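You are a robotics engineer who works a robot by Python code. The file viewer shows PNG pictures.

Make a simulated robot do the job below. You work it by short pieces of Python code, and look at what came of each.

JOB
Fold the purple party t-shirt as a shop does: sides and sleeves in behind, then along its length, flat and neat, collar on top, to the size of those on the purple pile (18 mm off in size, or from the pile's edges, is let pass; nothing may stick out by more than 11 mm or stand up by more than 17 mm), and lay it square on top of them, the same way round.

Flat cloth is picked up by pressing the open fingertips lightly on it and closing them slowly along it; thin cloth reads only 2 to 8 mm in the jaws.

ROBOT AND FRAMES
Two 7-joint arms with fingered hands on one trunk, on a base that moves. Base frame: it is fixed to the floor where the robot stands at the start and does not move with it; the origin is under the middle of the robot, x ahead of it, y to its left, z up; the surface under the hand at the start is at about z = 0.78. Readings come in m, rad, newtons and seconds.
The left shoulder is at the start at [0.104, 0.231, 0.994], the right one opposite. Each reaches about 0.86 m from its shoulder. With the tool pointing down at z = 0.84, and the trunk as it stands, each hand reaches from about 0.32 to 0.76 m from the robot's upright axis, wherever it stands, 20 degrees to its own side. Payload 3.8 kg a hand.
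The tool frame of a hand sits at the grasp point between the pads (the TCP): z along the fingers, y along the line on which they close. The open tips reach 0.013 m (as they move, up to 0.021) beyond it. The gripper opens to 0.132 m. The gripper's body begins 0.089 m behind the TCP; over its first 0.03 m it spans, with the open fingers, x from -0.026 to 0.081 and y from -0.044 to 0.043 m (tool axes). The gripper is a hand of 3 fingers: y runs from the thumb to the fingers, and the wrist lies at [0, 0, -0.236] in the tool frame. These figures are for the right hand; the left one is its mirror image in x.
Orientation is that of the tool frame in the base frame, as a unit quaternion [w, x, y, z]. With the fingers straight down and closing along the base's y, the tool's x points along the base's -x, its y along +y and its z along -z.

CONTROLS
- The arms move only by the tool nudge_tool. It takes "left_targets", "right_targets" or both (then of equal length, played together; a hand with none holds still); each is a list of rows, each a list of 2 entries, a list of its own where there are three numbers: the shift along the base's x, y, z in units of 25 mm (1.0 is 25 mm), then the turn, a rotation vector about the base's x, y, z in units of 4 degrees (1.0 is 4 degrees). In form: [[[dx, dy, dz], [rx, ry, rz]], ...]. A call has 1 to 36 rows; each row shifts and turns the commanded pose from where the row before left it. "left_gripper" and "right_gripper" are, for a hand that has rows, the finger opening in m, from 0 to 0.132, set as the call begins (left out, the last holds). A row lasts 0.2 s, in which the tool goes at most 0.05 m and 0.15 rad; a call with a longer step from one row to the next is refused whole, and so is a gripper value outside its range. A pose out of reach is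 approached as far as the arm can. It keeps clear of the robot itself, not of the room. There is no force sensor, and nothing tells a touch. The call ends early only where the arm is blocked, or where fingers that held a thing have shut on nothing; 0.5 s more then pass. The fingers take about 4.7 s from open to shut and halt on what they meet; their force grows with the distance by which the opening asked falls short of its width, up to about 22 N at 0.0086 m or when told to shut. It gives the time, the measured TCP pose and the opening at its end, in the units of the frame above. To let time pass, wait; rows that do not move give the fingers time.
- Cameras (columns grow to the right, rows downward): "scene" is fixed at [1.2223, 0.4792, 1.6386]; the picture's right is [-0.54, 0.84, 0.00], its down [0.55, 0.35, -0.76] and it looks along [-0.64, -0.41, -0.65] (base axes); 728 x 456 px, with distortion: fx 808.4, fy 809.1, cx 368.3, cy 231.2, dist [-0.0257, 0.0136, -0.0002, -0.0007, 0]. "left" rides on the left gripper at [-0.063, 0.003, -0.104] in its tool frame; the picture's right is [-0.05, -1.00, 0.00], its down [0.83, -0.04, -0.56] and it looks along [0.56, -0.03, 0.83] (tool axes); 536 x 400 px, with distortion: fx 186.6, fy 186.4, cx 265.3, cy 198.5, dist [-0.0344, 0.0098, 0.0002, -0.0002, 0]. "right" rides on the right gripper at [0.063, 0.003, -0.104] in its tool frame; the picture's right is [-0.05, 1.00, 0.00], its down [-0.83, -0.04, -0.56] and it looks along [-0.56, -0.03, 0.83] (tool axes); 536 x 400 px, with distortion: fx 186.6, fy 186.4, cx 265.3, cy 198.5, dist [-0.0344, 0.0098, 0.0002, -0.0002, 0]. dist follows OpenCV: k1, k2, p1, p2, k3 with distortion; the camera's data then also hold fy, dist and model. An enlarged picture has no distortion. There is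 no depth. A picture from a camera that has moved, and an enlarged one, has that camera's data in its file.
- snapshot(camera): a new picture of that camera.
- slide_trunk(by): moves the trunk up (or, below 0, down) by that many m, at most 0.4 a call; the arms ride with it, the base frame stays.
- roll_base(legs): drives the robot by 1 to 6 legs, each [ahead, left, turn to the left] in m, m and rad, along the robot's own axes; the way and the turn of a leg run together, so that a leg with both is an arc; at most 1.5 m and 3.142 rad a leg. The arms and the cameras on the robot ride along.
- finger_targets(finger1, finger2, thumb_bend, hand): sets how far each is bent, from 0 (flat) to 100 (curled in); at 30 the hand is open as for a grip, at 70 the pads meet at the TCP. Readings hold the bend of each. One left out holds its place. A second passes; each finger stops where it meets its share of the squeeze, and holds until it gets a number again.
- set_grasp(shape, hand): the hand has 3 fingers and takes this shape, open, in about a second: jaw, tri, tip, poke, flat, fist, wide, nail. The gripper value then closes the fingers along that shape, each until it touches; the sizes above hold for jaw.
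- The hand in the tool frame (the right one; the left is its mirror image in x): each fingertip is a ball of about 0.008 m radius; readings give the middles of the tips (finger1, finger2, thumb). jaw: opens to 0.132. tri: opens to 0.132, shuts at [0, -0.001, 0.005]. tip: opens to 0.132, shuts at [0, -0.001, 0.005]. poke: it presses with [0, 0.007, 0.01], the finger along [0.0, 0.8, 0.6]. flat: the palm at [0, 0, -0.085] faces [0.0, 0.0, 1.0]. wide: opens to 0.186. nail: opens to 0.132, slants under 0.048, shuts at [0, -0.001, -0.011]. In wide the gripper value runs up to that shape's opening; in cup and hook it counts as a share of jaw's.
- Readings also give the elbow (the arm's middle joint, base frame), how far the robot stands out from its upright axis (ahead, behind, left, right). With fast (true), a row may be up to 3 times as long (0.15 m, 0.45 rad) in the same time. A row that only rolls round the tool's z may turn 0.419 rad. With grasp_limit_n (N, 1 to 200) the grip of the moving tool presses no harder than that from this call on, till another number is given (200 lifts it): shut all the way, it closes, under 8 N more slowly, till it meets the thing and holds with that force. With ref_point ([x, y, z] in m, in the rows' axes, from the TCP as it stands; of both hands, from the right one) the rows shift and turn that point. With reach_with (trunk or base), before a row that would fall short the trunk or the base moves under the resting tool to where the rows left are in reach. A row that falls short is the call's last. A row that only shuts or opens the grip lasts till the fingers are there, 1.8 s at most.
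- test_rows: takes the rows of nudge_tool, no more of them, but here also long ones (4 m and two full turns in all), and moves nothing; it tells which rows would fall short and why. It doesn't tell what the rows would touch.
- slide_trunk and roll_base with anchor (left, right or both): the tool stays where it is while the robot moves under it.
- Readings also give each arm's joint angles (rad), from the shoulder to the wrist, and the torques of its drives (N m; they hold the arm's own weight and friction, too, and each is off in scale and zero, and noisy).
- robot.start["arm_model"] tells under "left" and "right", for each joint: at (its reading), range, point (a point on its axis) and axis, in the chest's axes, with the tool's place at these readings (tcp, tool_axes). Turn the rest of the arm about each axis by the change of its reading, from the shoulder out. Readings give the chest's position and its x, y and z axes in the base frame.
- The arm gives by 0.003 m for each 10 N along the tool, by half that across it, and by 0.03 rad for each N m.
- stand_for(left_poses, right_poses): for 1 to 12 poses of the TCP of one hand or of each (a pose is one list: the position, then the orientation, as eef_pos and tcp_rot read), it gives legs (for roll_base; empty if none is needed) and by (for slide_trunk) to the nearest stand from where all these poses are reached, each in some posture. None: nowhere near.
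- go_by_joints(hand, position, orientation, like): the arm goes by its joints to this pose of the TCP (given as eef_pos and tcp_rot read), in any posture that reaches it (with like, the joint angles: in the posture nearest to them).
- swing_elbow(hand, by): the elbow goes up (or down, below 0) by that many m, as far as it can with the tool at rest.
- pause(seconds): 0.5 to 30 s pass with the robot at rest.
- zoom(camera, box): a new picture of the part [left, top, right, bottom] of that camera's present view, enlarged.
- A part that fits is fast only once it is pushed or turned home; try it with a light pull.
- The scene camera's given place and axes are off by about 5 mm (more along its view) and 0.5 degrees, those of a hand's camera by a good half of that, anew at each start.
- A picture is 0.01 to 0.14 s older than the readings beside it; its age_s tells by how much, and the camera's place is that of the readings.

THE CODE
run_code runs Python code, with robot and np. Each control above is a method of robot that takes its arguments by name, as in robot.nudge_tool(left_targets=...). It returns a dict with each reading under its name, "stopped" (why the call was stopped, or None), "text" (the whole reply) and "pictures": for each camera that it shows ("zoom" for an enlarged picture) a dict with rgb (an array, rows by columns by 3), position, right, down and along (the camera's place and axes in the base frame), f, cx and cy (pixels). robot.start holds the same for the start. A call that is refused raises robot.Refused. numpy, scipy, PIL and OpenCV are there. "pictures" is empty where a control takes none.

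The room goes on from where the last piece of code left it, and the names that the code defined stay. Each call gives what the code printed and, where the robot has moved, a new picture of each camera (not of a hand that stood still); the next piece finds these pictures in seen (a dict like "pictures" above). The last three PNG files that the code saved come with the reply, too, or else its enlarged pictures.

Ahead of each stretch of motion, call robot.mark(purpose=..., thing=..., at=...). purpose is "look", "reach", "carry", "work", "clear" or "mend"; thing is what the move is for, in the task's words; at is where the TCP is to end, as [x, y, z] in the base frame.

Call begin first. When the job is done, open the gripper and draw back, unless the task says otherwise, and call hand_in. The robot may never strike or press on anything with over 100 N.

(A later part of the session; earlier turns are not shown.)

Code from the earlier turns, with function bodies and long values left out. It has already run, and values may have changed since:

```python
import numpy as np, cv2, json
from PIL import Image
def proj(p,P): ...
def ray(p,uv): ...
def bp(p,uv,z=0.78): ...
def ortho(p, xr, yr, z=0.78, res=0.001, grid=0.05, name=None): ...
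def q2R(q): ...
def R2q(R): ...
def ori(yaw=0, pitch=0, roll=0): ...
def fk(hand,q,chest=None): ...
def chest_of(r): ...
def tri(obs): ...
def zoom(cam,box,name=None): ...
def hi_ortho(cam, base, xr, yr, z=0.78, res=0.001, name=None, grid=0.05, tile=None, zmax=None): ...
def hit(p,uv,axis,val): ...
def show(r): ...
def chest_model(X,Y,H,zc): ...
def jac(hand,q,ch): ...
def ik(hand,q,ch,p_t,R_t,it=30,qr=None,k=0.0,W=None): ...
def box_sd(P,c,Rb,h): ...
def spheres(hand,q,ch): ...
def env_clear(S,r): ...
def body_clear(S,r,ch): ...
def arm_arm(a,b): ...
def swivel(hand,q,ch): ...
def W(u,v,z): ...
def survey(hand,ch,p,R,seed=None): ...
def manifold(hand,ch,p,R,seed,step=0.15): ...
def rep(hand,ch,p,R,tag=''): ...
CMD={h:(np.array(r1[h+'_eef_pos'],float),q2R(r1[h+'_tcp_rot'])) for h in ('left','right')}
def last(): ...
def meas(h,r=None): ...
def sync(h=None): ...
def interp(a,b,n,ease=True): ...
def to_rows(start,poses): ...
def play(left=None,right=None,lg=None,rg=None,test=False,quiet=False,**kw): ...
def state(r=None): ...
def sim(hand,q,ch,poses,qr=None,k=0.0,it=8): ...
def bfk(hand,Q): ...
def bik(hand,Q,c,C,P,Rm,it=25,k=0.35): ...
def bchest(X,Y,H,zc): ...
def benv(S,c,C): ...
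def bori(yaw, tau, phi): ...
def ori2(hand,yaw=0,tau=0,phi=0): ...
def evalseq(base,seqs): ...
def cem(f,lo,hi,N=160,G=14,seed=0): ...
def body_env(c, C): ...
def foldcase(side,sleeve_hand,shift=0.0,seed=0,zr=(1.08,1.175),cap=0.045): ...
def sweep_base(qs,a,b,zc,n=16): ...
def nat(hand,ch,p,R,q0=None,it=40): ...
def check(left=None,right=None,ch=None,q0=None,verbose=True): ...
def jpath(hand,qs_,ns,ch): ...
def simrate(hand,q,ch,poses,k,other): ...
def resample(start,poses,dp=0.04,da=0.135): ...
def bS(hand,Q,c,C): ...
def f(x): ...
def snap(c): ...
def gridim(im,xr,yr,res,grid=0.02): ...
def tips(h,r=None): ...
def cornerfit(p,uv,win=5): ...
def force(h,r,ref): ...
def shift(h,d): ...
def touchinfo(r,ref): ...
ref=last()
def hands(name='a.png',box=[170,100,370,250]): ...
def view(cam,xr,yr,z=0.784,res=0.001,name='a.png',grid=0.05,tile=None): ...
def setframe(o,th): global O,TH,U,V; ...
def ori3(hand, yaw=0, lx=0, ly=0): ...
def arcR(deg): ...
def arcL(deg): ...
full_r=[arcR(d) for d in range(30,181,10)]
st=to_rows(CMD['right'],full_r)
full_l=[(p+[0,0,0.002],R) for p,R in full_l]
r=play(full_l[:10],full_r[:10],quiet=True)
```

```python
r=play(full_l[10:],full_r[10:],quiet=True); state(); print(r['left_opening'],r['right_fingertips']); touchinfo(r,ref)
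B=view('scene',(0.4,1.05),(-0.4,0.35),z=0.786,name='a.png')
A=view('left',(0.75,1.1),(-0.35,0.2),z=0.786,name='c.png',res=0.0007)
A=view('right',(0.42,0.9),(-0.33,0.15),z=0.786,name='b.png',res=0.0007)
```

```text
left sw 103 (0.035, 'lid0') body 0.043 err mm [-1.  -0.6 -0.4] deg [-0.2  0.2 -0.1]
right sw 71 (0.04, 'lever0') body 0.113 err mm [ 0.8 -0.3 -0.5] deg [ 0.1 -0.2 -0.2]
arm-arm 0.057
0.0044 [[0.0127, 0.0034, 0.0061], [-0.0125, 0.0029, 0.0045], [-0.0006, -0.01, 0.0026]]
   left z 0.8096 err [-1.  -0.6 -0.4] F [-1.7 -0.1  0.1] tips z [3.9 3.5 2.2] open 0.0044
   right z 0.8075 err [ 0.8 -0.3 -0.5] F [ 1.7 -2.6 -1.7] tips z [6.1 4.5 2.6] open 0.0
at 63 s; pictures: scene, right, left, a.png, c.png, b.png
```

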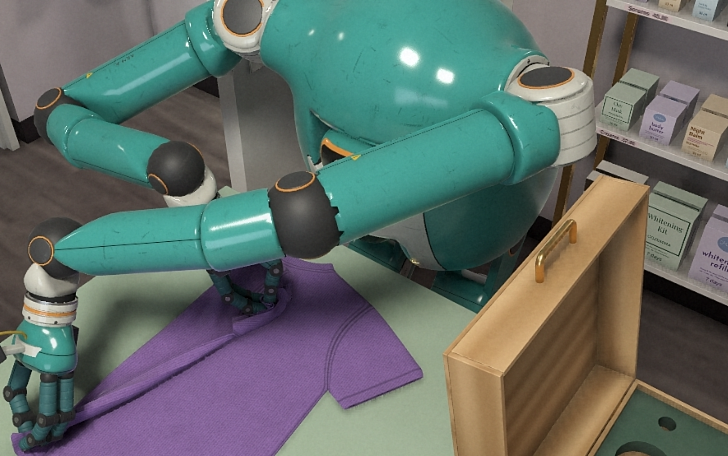

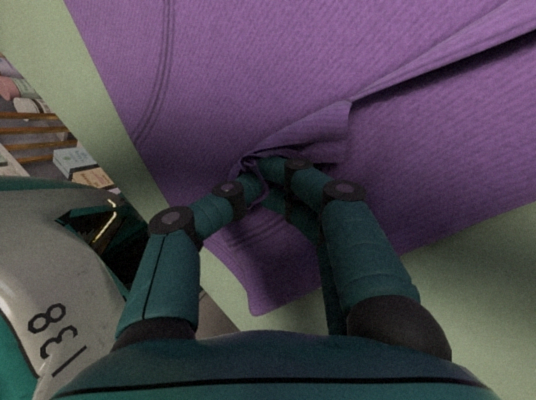

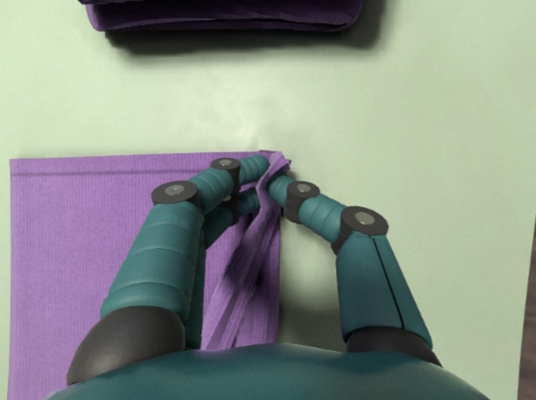

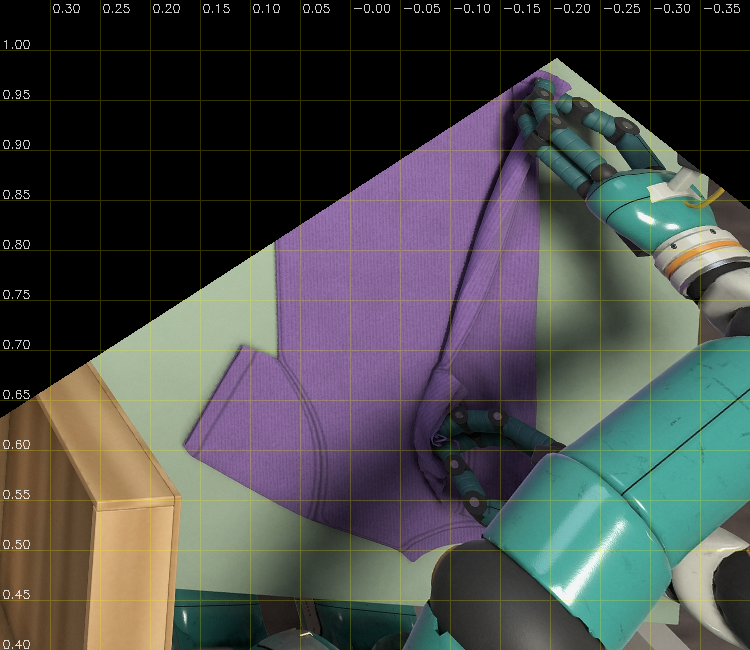

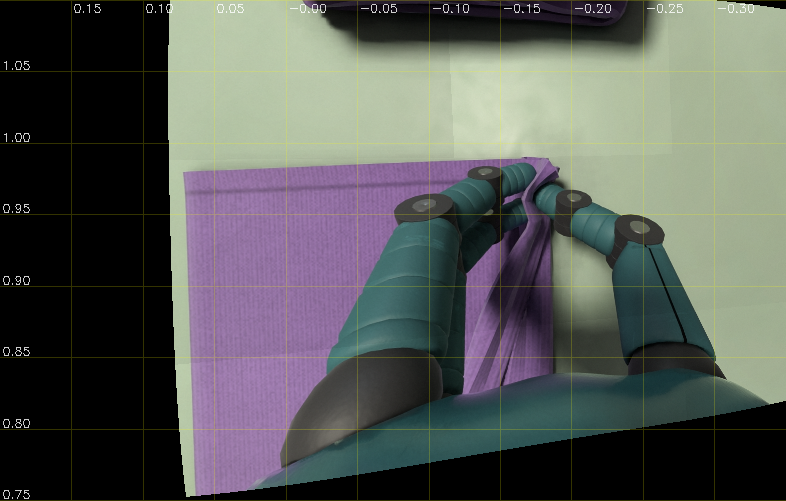

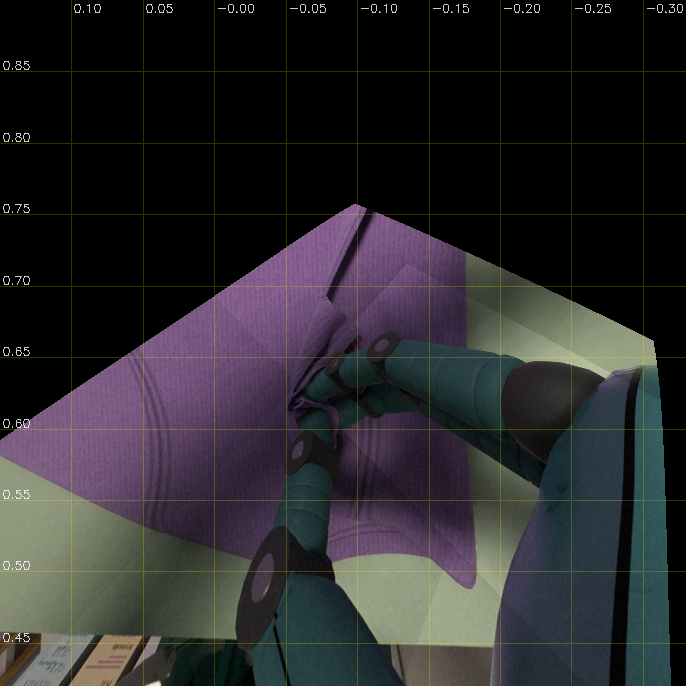

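```python
def bright(im,g=0.7,k=1.0): return np.clip((im.astype(np.float32)/255)**g*255*k,0,255).astype(np.uint8)
Z=zoom('right',[200,85,380,275]); Image.fromarray(cv2.resize(bright(Z['rgb'],0.7,1.3),None,fx=1.8,fy=1.8,interpolation=cv2.INTER_CUBIC)).save('a.png')
Z=zoom('scene',[190,255,330,355]); Image.fromarray(cv2.resize(bright(Z['rgb'],0.7,1.2),None,fx=1.4,fy=1.4,interpolation=cv2.INTER_CUBIC)).save('b.png')
Z=zoom('scene',[0,320,220,456]); Image.fromarray(cv2.resize(bright(Z['rgb'],0.8,1.1),None,fx=1.4,fy=1.4,interpolation=cv2.INTER_CUBIC)).save('c.png')
```

```text
at 63 s; pictures: a.png, b.png, c.png
```

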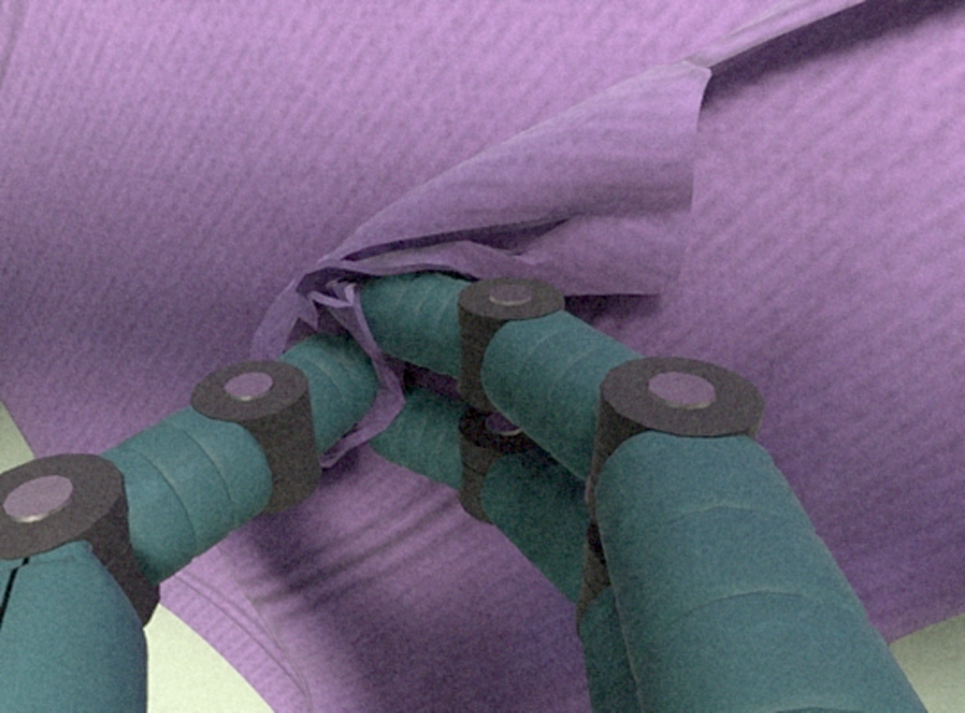

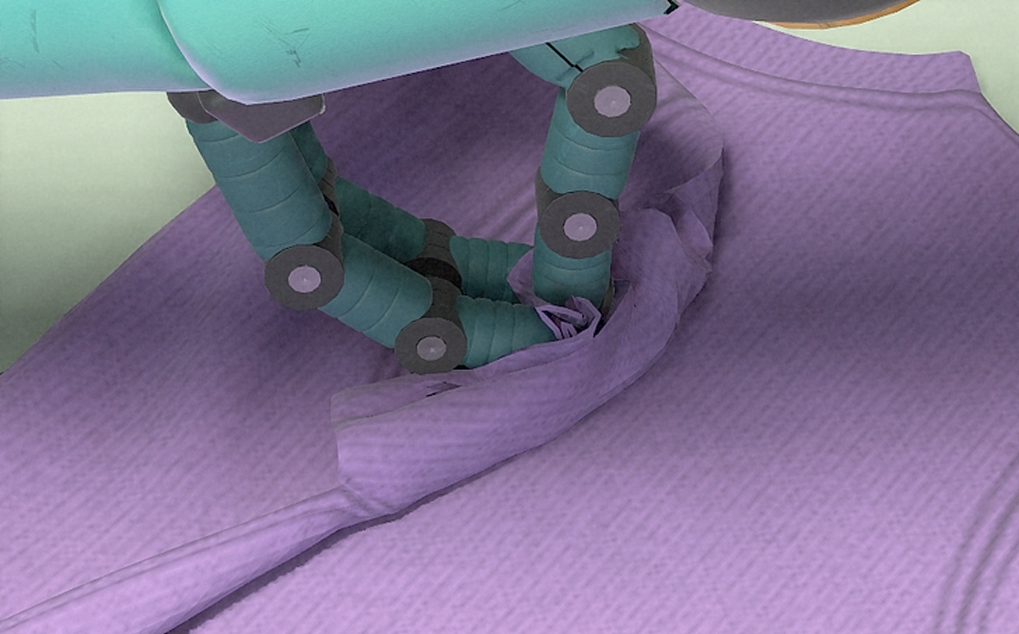

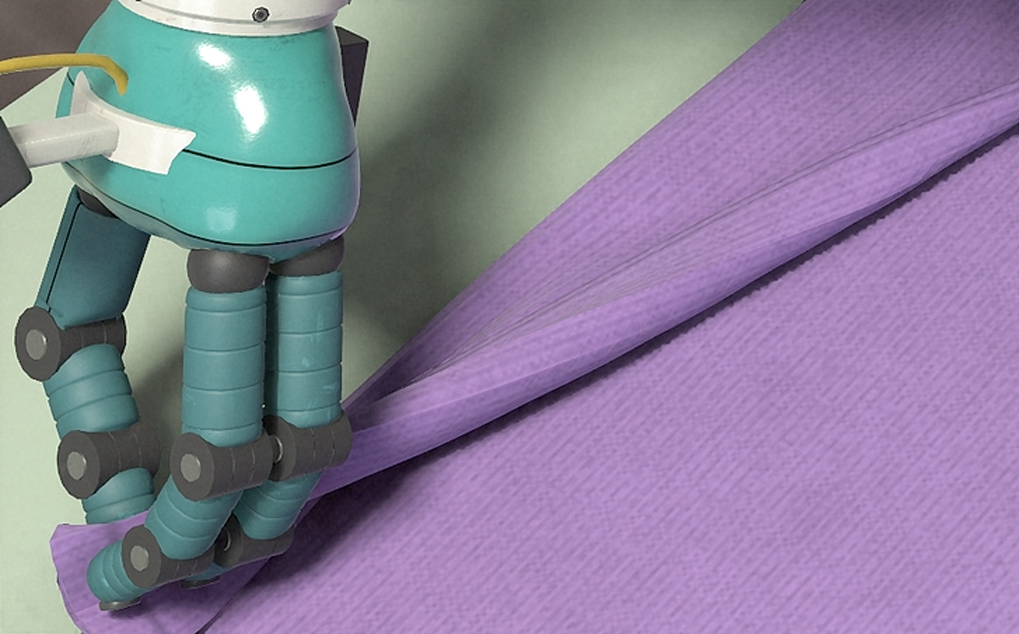

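```python
def spline(start,keys,ns):
    out=[]; a=start
    for k,n in zip(keys,ns): out+=interp(a,k,n,ease=False); a=k
    return out
xr,xl=0.6246,0.9597
kr=[(np.array([xr,-0.10,0.845]),ori3('right',35,-12,20)),(np.array([xr,-0.142,0.878]),ori3('right',22,-18,12)),(np.array([xr+0.002,-0.20,0.892]),ori3('right',8,-19,4)),(np.array([xr+0.003,-0.245,0.876]),ori3('right',0,-16,0)),
    (np.array([xr+0.002,-0.20,0.886]),ori3('right',8,-19,4)),(np.array([xr+0.001,-0.155,0.862]),ori3('right',16,-15,8)),(np.array([xr+0.001,-0.127,0.813]),ori3('right',20,-9,8))]
kl=[(np.array([xl,-0.183,0.817]),ori2('left',-2,34,6)),(np.array([xl,-0.197,0.821]),ori2('left',-4,36,3)),(np.array([xl,-0.215,0.817]),ori2('left',-6,38,0)),(np.array([xl,-0.231,0.807]),ori2('left',-8,39,-3)),
    (np.array([xl,-0.22,0.813]),ori2('left',-6,38,0)),(np.array([xl,-0.21,0.812]),ori2('left',-4,37,3)),(np.array([xl,-0.204,0.806]),ori2('left',-2,36,6))]
ns=[2,3,3,3,3,3,3]; pl=spline(CMD['left'],kl,ns); pr=spline(CMD['right'],kr,ns); check(pl,pr)
t=play(pl,pr,test=True)
if 'every row' in t['text']:
    robot.mark(purpose='mend',thing='right side fold, lay it 2 cm further out',at=kr[-1][0].tolist())
    r=play(pl,pr,quiet=True); state()
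    B=view('scene',(0.4,1.05),(-0.4,0.35),z=0.786,name='a.png')
    A=view('right',(0.42,0.9),(-0.33,0.15),z=0.786,name='b.png',res=0.0007)
```

```text
clear {'left': (0.035, 'lid0@0'), 'right': (0.044, 'lever0@0')} arm-arm 0.018 body 0.024 ikerr {'left': 0.0, 'right': 0.0} 
  q end [ 2.1  -0.08 -1.83  0.65 -1.81  1.1  -0.24] [ 1.45  1.04 -1.09  2.37 -1.63  1.5  -0.32]
every row is in reach
left fingertips at the last pose, as now bent (base frame): [[0.972, -0.198, 0.811], [0.953, -0.194, 0.797], [0.961, -0.211, 0.804]]
right fingertips at the last pose, as now bent (base frame): [[0.637, -0.126, 0.805], [0.615, -0.133, 0.809], [0.622, -0.117, 0.812]]
left sw 103 (0.034, 'lid0') body 0.029 err mm [-0.5  0.   0.1] deg [-0.1 -0.1  0.2]
right sw 75 (0.044, 'lever0') body 0.114 err mm [ 0.2  0.5 -0.2] deg [-0.1 -0.4 -0.2]
arm-arm 0.023
at 67 s; pictures: scene, right, left, a.png, b.png
```

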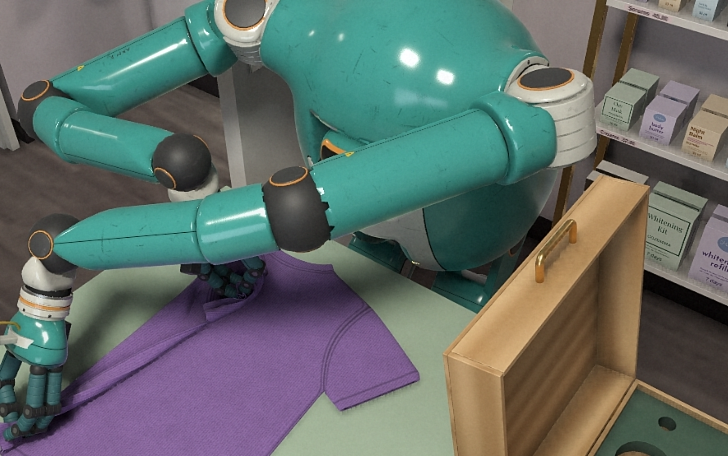

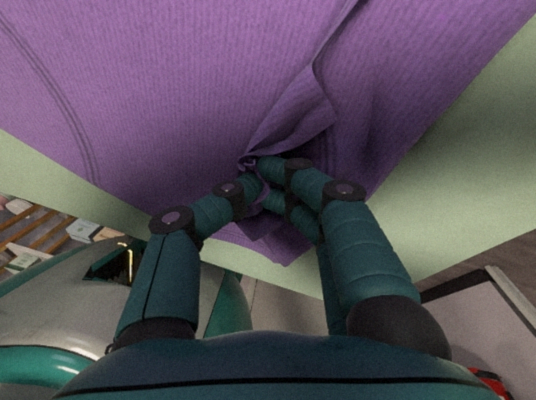

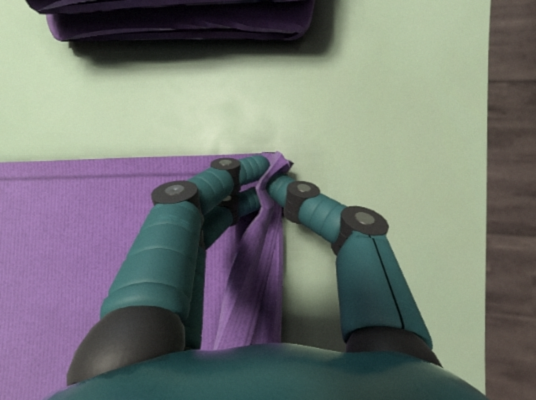

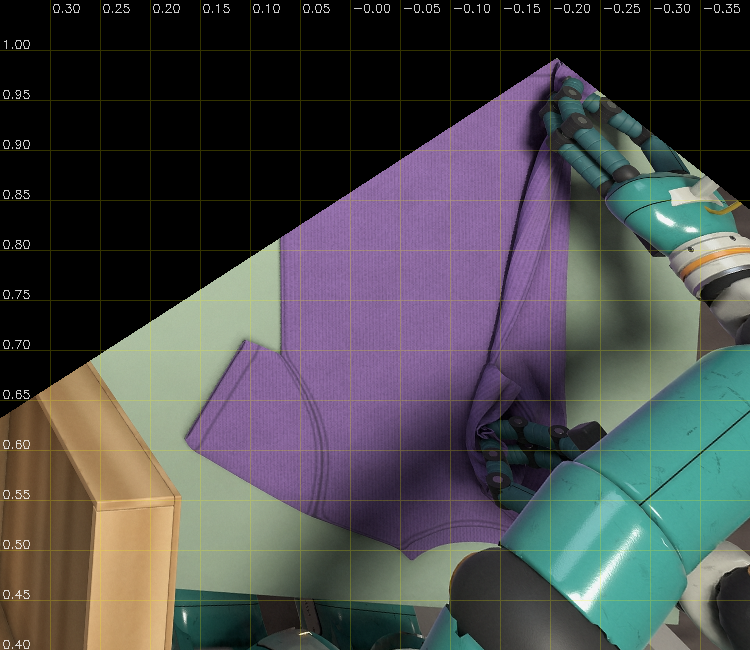

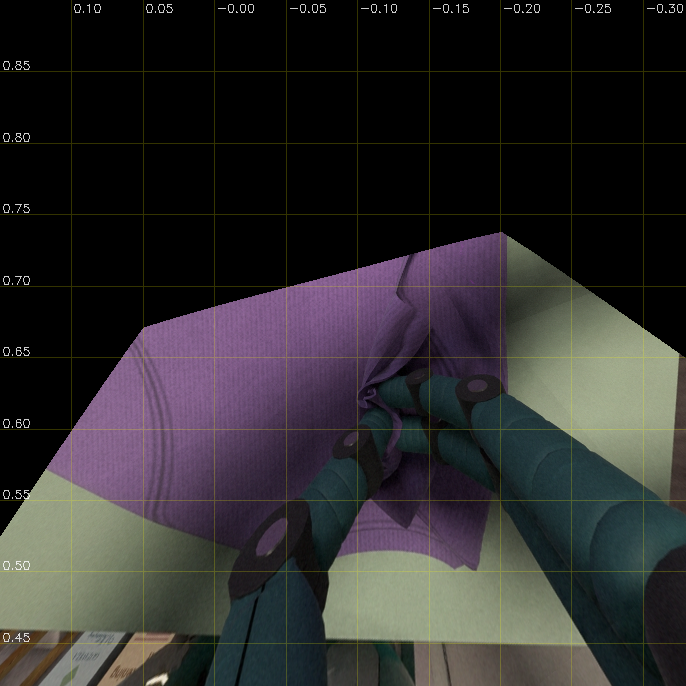

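```python
a=CMD['right']; b=(a[0]+[0,0,0.005],a[1])
robot.mark(purpose='mend',thing='right sleeve, free its pleat',at=(a[0]+[0,0,0.03]).tolist())
r=play(right=[b]*4,rg=0.022,quiet=True); print(r['right_opening'],r['right_fingertips'])
Z1=zoom('right',[200,100,360,260]); PA=Z1
c=(a[0]+[0,0,0.034],a[1]); check(right=interp(b,c,3))
r=play(right=interp(b,c,3),quiet=True); state()
Z2=zoom('right',[200,100,360,260]); PB=Z2
Image.fromarray(bright(np.hstack([Z1['rgb'],Z2['rgb']]),0.7,1.3)).save('a.png')
Zs=zoom('scene',[170,245,300,335]); Image.fromarray(cv2.resize(bright(Zs['rgb'],0.7,1.3),None,fx=1.4,fy=1.4,interpolation=cv2.INTER_CUBIC)).save('b.png')
```

```text
0.0221 [[0.0123, 0.0184, 0.0055], [-0.0127, 0.0172, 0.0052], [0.0, -0.0202, 0.004]]
clear {'left': (0.034, 'lid0@0'), 'right': (0.046, 'lever0@0')} arm-arm 0.026 body 0.108 ikerr {'left': 0.0, 'right': 0.0} 
  q end [ 2.01 -0.06 -1.59  0.66 -2.08  1.19 -0.27] [ 1.52  1.05 -1.02  2.39 -1.52  1.54 -0.3 ]
left sw 103 (0.034, 'lid0') body 0.029 err mm [-0.5 -0.1  0. ] deg [-0.1 -0.1  0.2]
right sw 75 (0.045, 'lever0') body 0.107 err mm [-0.4 -0.1  0. ] deg [-0.1 -0.2 -0.2]
arm-arm 0.025
at 70 s; pictures: scene, right, a.png, b.png
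```

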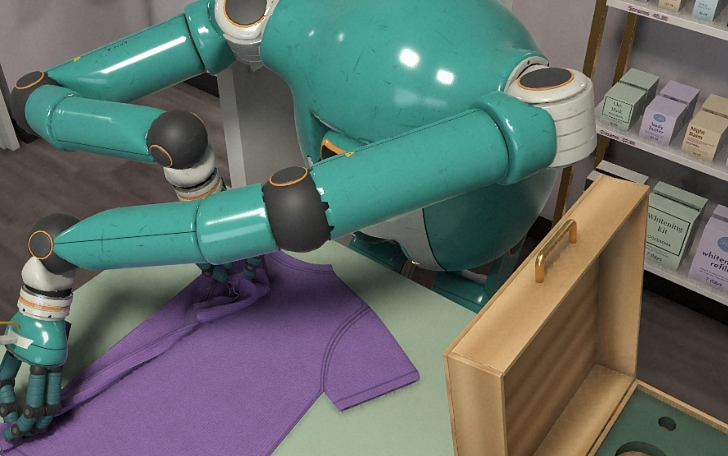

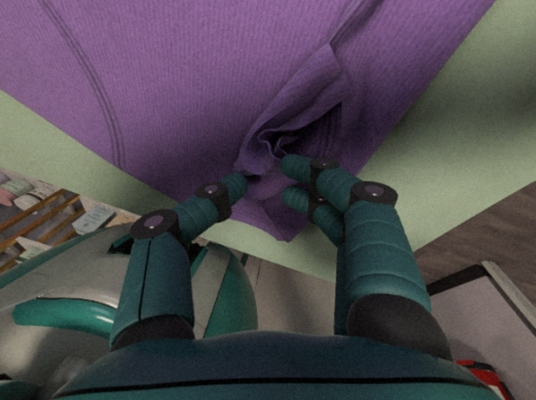

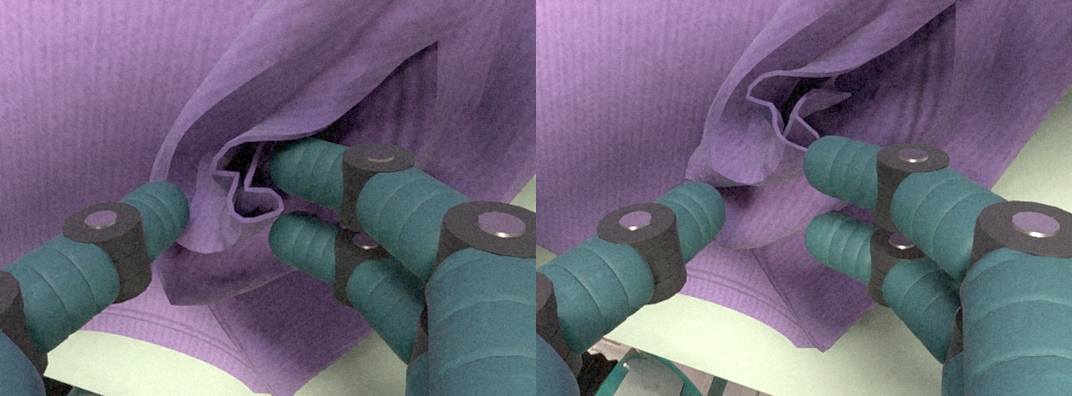

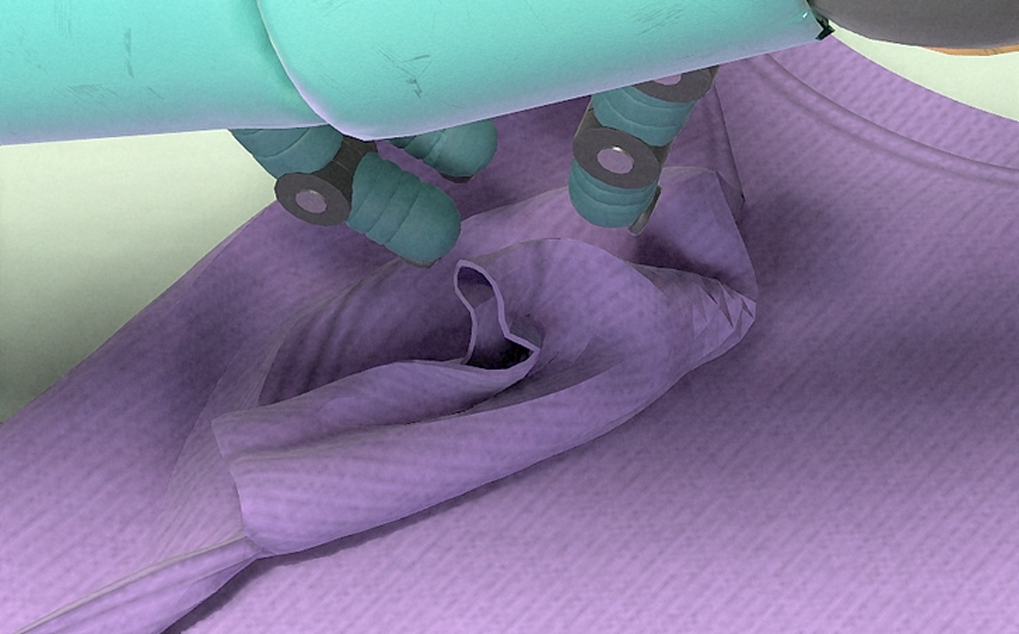

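```python
Zs=zoom('scene',[205,268,262,312]); Zr=zoom('right',[240,115,320,185])
Image.fromarray(bright(Zs['rgb'],0.65,1.35)).save('a.png'); Image.fromarray(cv2.resize(bright(Zr['rgb'],0.65,1.5),None,fx=1.5,fy=1.5,interpolation=cv2.INTER_CUBIC)).save('b.png')
im=bright(Zs['rgb'],0.65,1.35).copy()
for c in tips('right'):
    uv=proj(Zs,c); cv2.circle(im,tuple(int(v) for v in uv),int(0.008*Zs['f']/((c-Zs['position'])@Zs['along'])),(255,0,0),1)
Image.fromarray(im).save('a.png'); print(tips('right').round(4))
```

```text
[[ 0.6418 -0.1392  0.8371]
 [ 0.6196 -0.1472  0.8396]
 [ 0.618  -0.1078  0.8467]]
at 70 s; pictures: b.png, a.png
```

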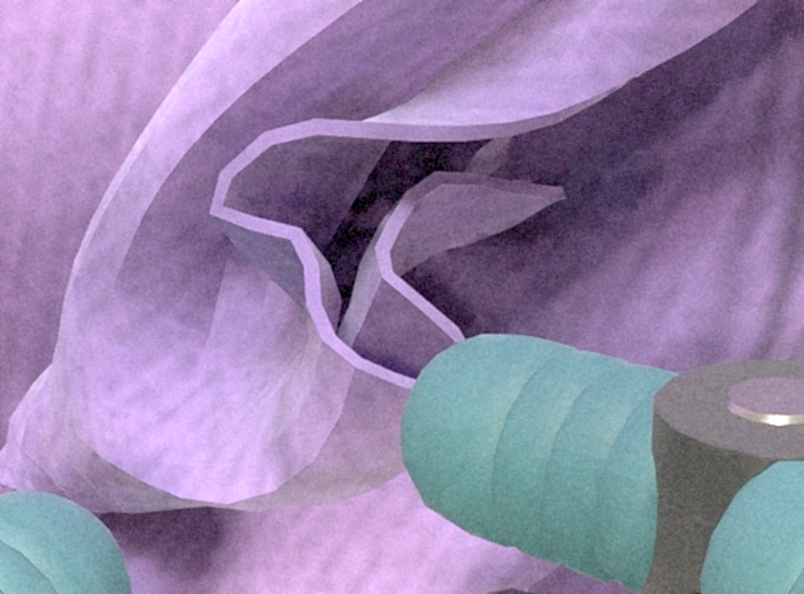

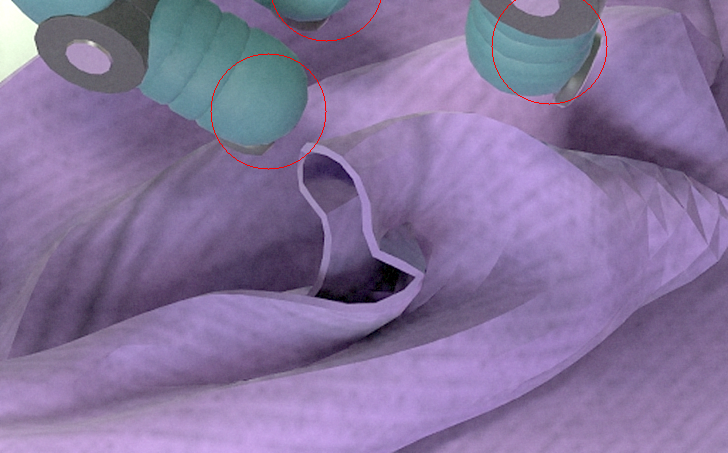

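```python
for nm,a,b in [('A',(422,273),(215,210)),('B',(377,255),(298,234)),('C',(325,215),(385,270)),('tip',(305,148),(465,375)),('hump',(450,113),(240,497))]:
    X,e=tri([(Zs,np.array(a)+[12,20]),(Zr,np.array(b)/1.5)]); print(nm,X.round(4),e)
```

```text
A [ 0.6436 -0.1105  0.8194] [0.0003, 0.0003]
B [ 0.6443 -0.1177  0.8196] [0.0004, 0.0004]
C [ 0.6458 -0.1254  0.8242] [0.0002, 0.0002]
tip [ 0.64   -0.1342  0.8269] [0.0006, 0.0006]
hump [ 0.6244 -0.1201  0.8295] [0.0004, 0.0004]
at 70 s; pictures: none, as the robot has not moved
```

```python
Rg=ori3('right',-5,-6,6); g=np.array([0.634,-0.1265,0.8285])
m=(g+[0,0,0.017],Rg); pr=interp(CMD['right'],m,4)+interp(m,(g,Rg),2); check(right=pr)
robot.mark(purpose='reach',thing='tip of the right sleeve',at=g.tolist())
r=play(right=pr,rg=0.032,quiet=True); print(tips('right').round(4)); Z1=zoom('right',[200,110,360,240]); S1=zoom('scene',[190,258,280,322])
r=play(right=[(g,Rg)]*6,rg=0.0,quiet=True); print(r['right_fingertips'],r['right_opening']); Z2=zoom('right',[200,110,360,240]); S2=zoom('scene',[190,258,280,322])
Image.fromarray(bright(np.hstack([Z1['rgb'],Z2['rgb']]),0.7,1.3)).save('a.png'); Image.fromarray(bright(np.hstack([S1['rgb'],S2['rgb']]),0.7,1.3)).save('b.png')
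```

```text
clear {'left': (0.034, 'lid0@0'), 'right': (0.047, 'door0@0')} arm-arm 0.021 body 0.107 ikerr {'left': 0.0, 'right': 0.0} 
  q end [ 2.01 -0.06 -1.59  0.66 -2.08  1.19 -0.27] [ 1.52  1.02 -1.08  2.38 -1.63  1.55  0.16]
[[ 0.6436 -0.1514  0.8188]
 [ 0.6189 -0.1493  0.8223]
 [ 0.6352 -0.1022  0.8255]]
[[0.0126, -0.0049, 0.0015], [-0.0123, 0.0039, 0.0067], [0.0006, -0.0032, 0.0042]] 0.0
at 74 s; pictures: scene, right, a.png, b.png
```

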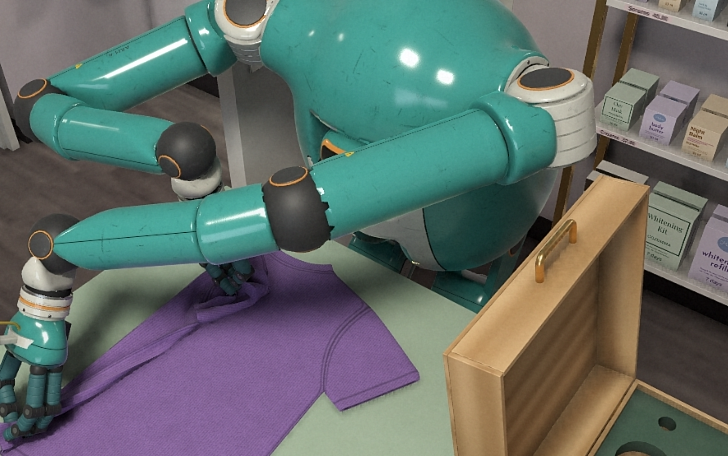

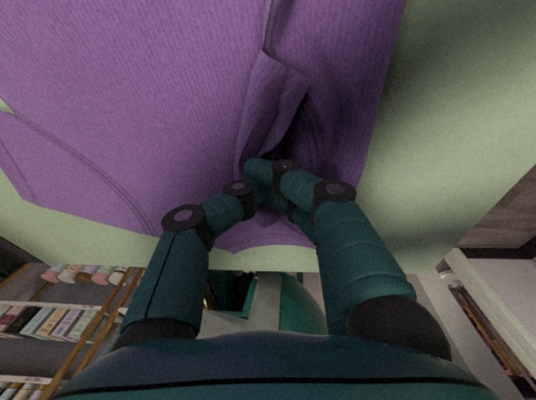

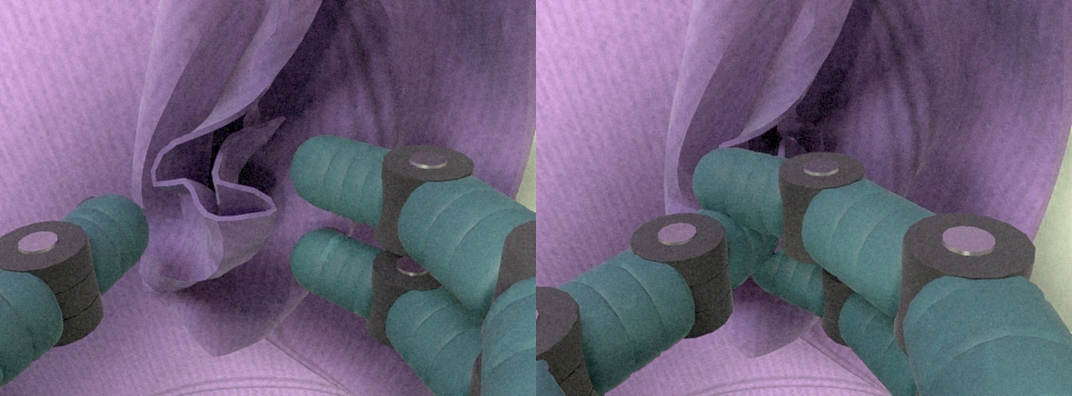

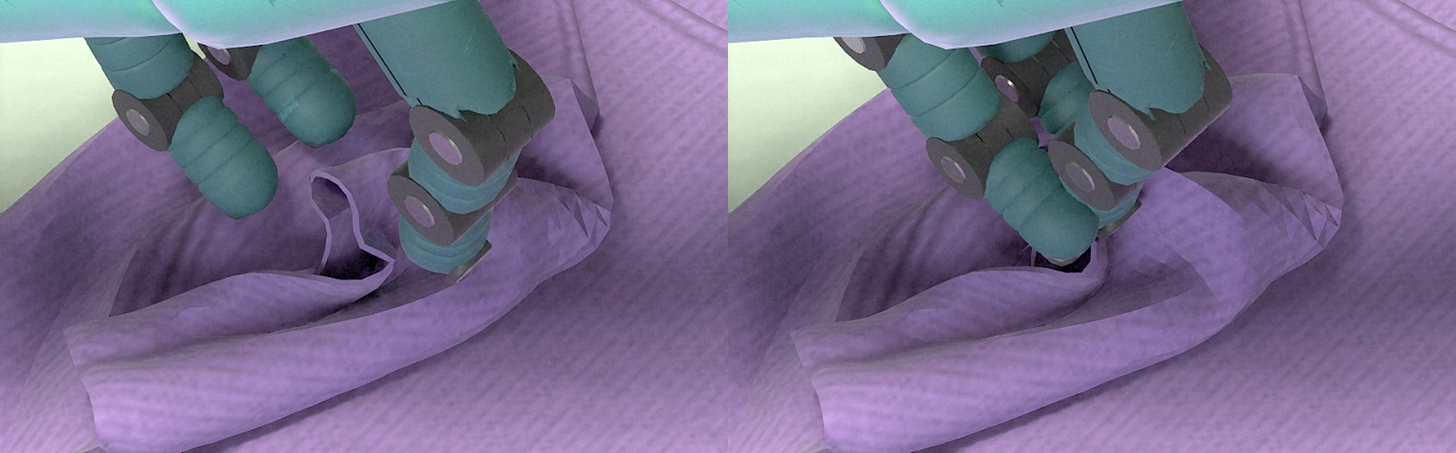

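```python
a=CMD['right']; b=(a[0]+[0,-0.008,0.03],ori3('right',-5,-9,6))
r=play(right=interp(a,b,3),quiet=True); print(r['right_fingertips'],r['right_opening']); Z2=zoom('right',[190,90,370,250]); S2=zoom('scene',[180,245,290,322])
Image.fromarray(bright(Z2['rgb'],0.7,1.3)).save('a.png'); Image.fromarray(bright(S2['rgb'],0.7,1.3)).save('b.png')
```

```text
[[0.0126, -0.0049, 0.0015], [-0.0123, 0.0039, 0.0067], [0.0006, -0.0032, 0.0042]] 0.0
at 75 s; pictures: scene, right, a.png, b.png
```

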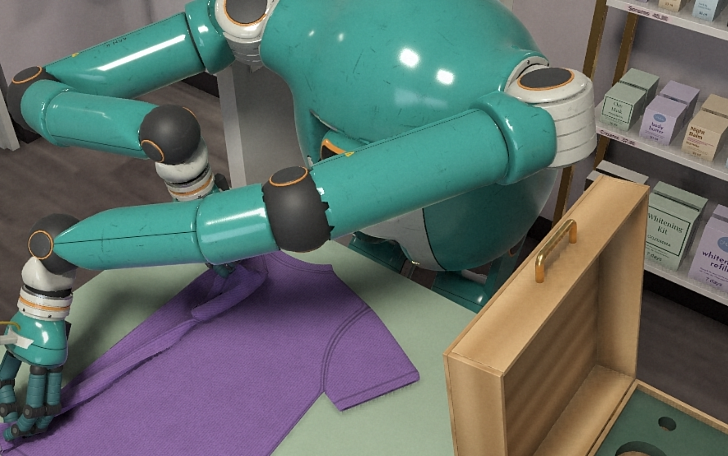

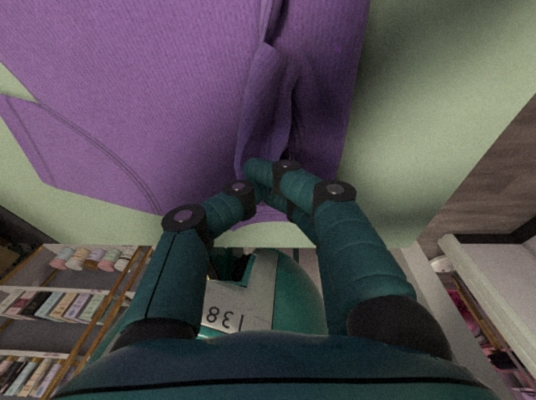

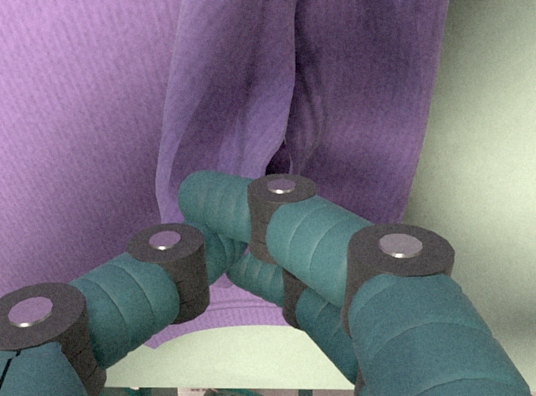

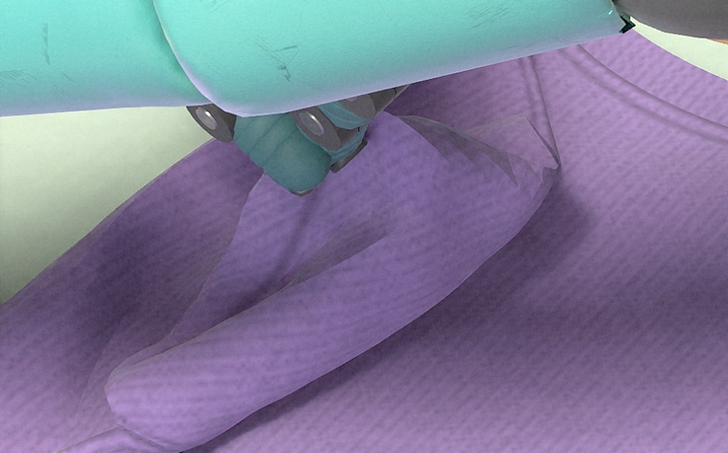

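```python
kr=[(np.array([0.622,-0.16,0.905]),ori3('right',-5,-17,4)),(np.array([0.614,-0.195,0.945]),ori3('right',-5,-21,0))]
pr=spline(CMD['right'],kr,[4,4]); check(right=pr)
robot.mark(purpose='work',thing='fold the right sleeve in',at=[0.612,-0.035,0.81])
r=play(right=pr,quiet=True); state(); print(r['right_fingertips'])
S2=zoom('scene',[110,150,350,350]); Image.fromarray(bright(S2['rgb'],0.7,1.3)).save('b.png')
```

```text
clear {'left': (0.034, 'lid0@0'), 'right': (0.048, 'door0@1')} arm-arm 0.008 body 0.112 ikerr {'left': 0.0, 'right': 0.0} 
  q end [ 2.01 -0.06 -1.59  0.66 -2.08  1.19 -0.27] [ 1.61  1.17 -0.81  2.27 -1.05  1.83  0.06]
left sw 103 (0.034, 'lid0') body 0.029 err mm [-0.5 -0.2  0. ] deg [-0.1 -0.1  0.2]
right sw 83 (0.048, 'door0') body 0.116 err mm [ 0.3 -0.8  0.2] deg [-0.  -0.4 -0. ]
arm-arm 0.019
[[0.0126, -0.0049, 0.0015], [-0.0123, 0.0039, 0.0067], [0.0006, -0.0032, 0.0042]]
at 77 s; pictures: scene, right, b.png
```

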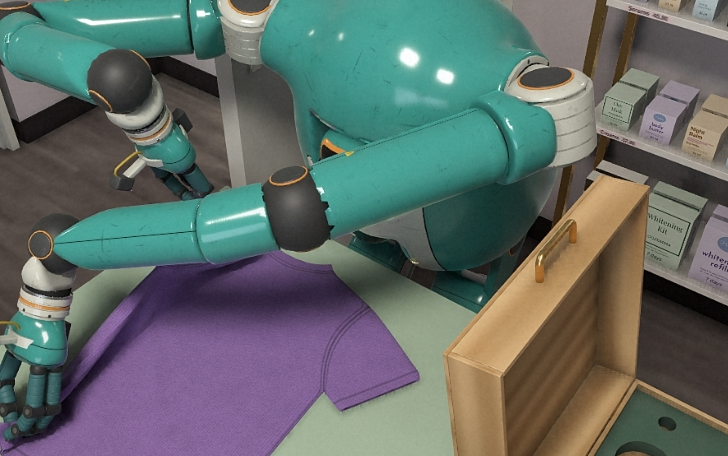

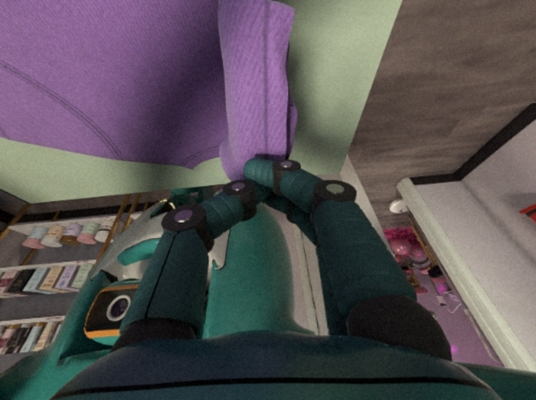

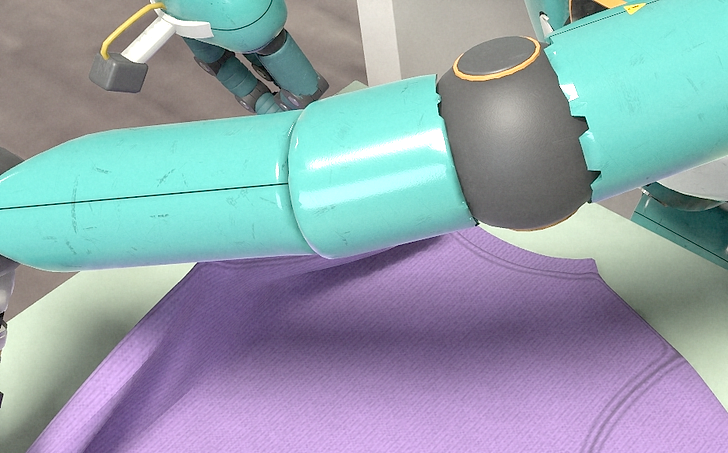

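```python
def arc2(deg):
    a=np.radians(deg); t=(deg-90)/90
    return np.array([0.612,-0.2-0.147*np.cos(a),0.795+0.15*np.sin(a)+0.022*t*t]),ori3('right',np.interp(deg,[90,180],[-5,35]),np.interp(deg,[90,130,180],[-21,-14,-5]),np.interp(deg,[90,110,140,180],[0,12,26,30]))
pr=[arc2(d) for d in np.linspace(97,180,13)]; check(right=pr)
st=to_rows(CMD['right'],pr); print(np.array([[np.linalg.norm(a)*0.025,np.linalg.norm(b)*np.radians(4)] for a,b in st]).max(0))
t=play(right=pr,test=True)
if 'every row' in t['text']:
    r=play(right=pr,quiet=True); state(); print(r['right_fingertips'])
    B=view('scene',(0.4,1.05),(-0.4,0.35),z=0.786,name='a.png')
    A=view('right',(0.42,0.9),(-0.33,0.15),z=0.786,name='b.png',res=0.0007)
    S2=zoom('scene',[170,245,340,360]); Image.fromarray(bright(S2['rgb'],0.7,1.3)).save('c.png')
```

```text
clear {'left': (0.034, 'lid0@0'), 'right': (0.043, 'lever0@12')} arm-arm -0.003 body 0.083 ikerr {'left': 0.0, 'right': 0.0} 
  q end [ 2.   -0.07 -1.59  0.66 -2.08  1.19 -0.27] [ 1.27  1.02 -1.    2.46 -1.83  1.2  -0.57]
[0.01767839 0.10080294]
every row is in reach
right fingertips at the last pose, as now bent (base frame): [[0.619, -0.043, 0.82], [0.605, -0.06, 0.807], [0.61, -0.049, 0.815]]
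left sw 103 (0.034, 'lid0') body 0.029 err mm [-0.6  0.   0. ] deg [-0.1 -0.1  0.2]
right sw 74 (0.042, 'lever0') body 0.088 err mm [ 0.4 -0.5 -0.3] deg [-0.2  0.1 -0.1]
arm-arm 0.053
[[0.0121, -0.0038, 0.0031], [-0.012, 0.0064, 0.0066], [-0.0001, -0.0022, 0.0028]]
at 81 s; pictures: scene, right, a.png, b.png, c.png
```

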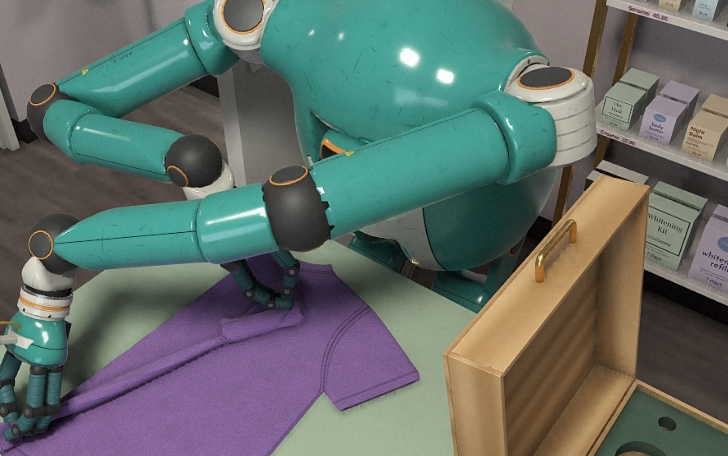

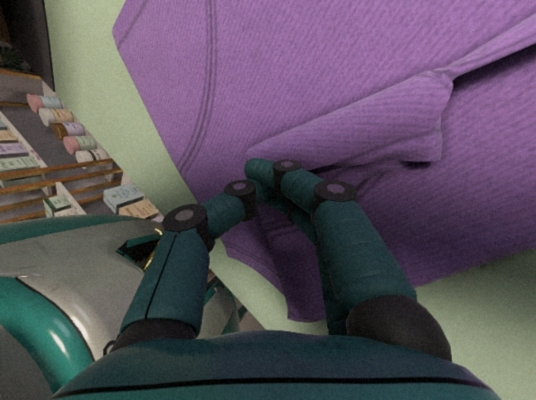

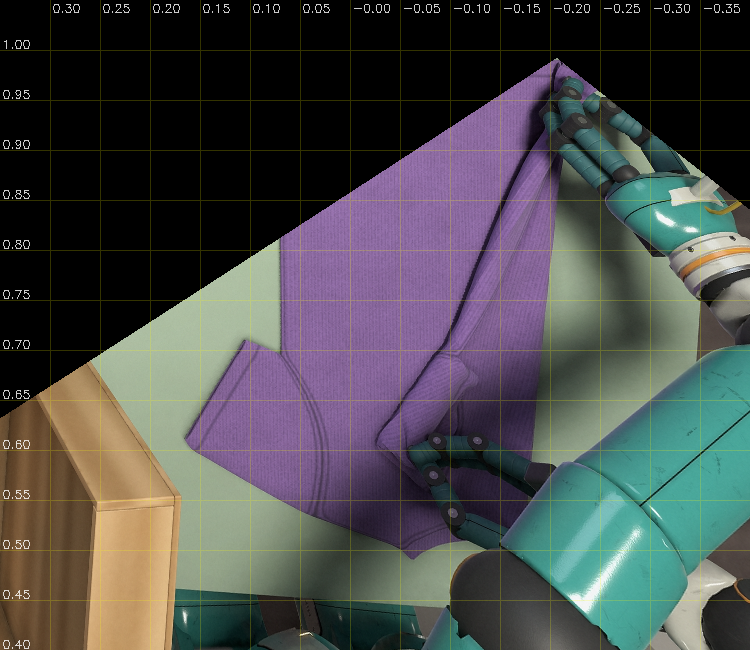

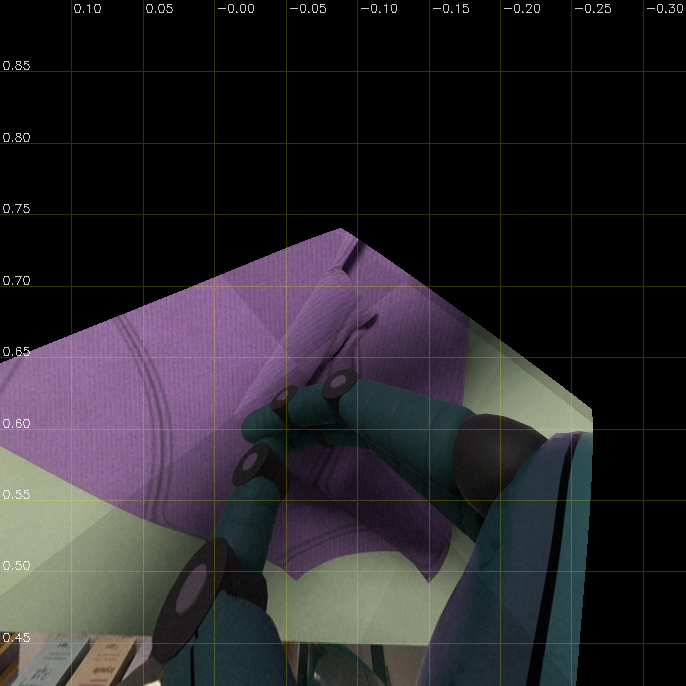

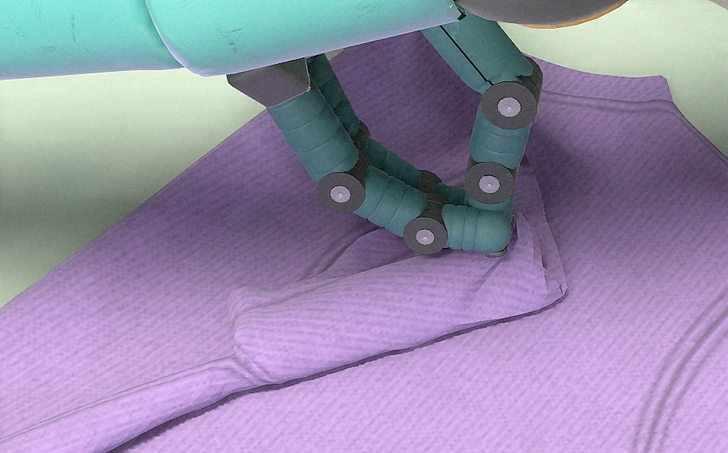

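```python
K=[(-0.085,0.868,25,-9,28),(-0.15,0.922,10,-15,20),(-0.21,0.93,0,-19,4),(-0.27,0.897,-10,-17,-4),(-0.305,0.857,-15,-13,-8),(-0.27,0.893,-10,-17,-4),(-0.21,0.917,0,-19,4),(-0.16,0.895,8,-15,12),(-0.125,0.855,14,-11,16),(-0.108,0.816,18,-9,16)]
kr=[(np.array([0.612,y,z]),ori3('right',yw,lx,ly)) for y,z,yw,lx,ly in K]
pr=spline(CMD['right'],kr,[3,3,3,3,3,2,3,3,3,3]); check(right=pr)
st=to_rows(CMD['right'],pr); print(np.array([[np.linalg.norm(a)*0.025,np.linalg.norm(b)*np.radians(4)] for a,b in st]).max(0))
t=play(right=pr,test=True)
if 'every row' in t['text']:
    robot.mark(purpose='mend',thing='right side fold, lay the shoulder further out',at=kr[-1][0].tolist())
    r=play(right=pr,quiet=True); state(); print(r['right_fingertips'])
    B=view('scene',(0.4,1.05),(-0.4,0.35),z=0.786,name='a.png')
    A=view('right',(0.42,0.9),(-0.33,0.15),z=0.786,name='b.png',res=0.0007)
    S2=zoom('scene',[150,245,320,360]); Image.fromarray(bright(S2['rgb'],0.7,1.3)).save('c.png')
```

```text
clear {'left': (0.034, 'lid0@0'), 'right': (0.037, 'door1@14')} arm-arm 0.012 body 0.089 ikerr {'left': 0.0, 'right': 0.0} 
  q end [ 2.   -0.07 -1.59  0.66 -2.08  1.19 -0.27] [ 1.37  1.06 -1.02  2.43 -1.66  1.39 -0.3 ]
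[0.02816815 0.11980547]
every row is in reach
right fingertips at the last pose, as now bent (base frame): [[0.622, -0.1, 0.814], [0.601, -0.116, 0.808], [0.611, -0.106, 0.814]]
left sw 103 (0.034, 'lid0') body 0.029 err mm [-0.5 -0.1  0.1] deg [-0.1 -0.1  0.2]
right sw 78 (0.044, 'lever0') body 0.103 err mm [-0.1 -0.2  0.3] deg [ 0.   0.1 -0.2]
arm-arm 0.041
[[0.0121, -0.0038, 0.0031], [-0.0124, 0.0048, 0.0064], [-0.0001, -0.0022, 0.0028]]
at 88 s; pictures: scene, right, a.png, b.png, c.png
```

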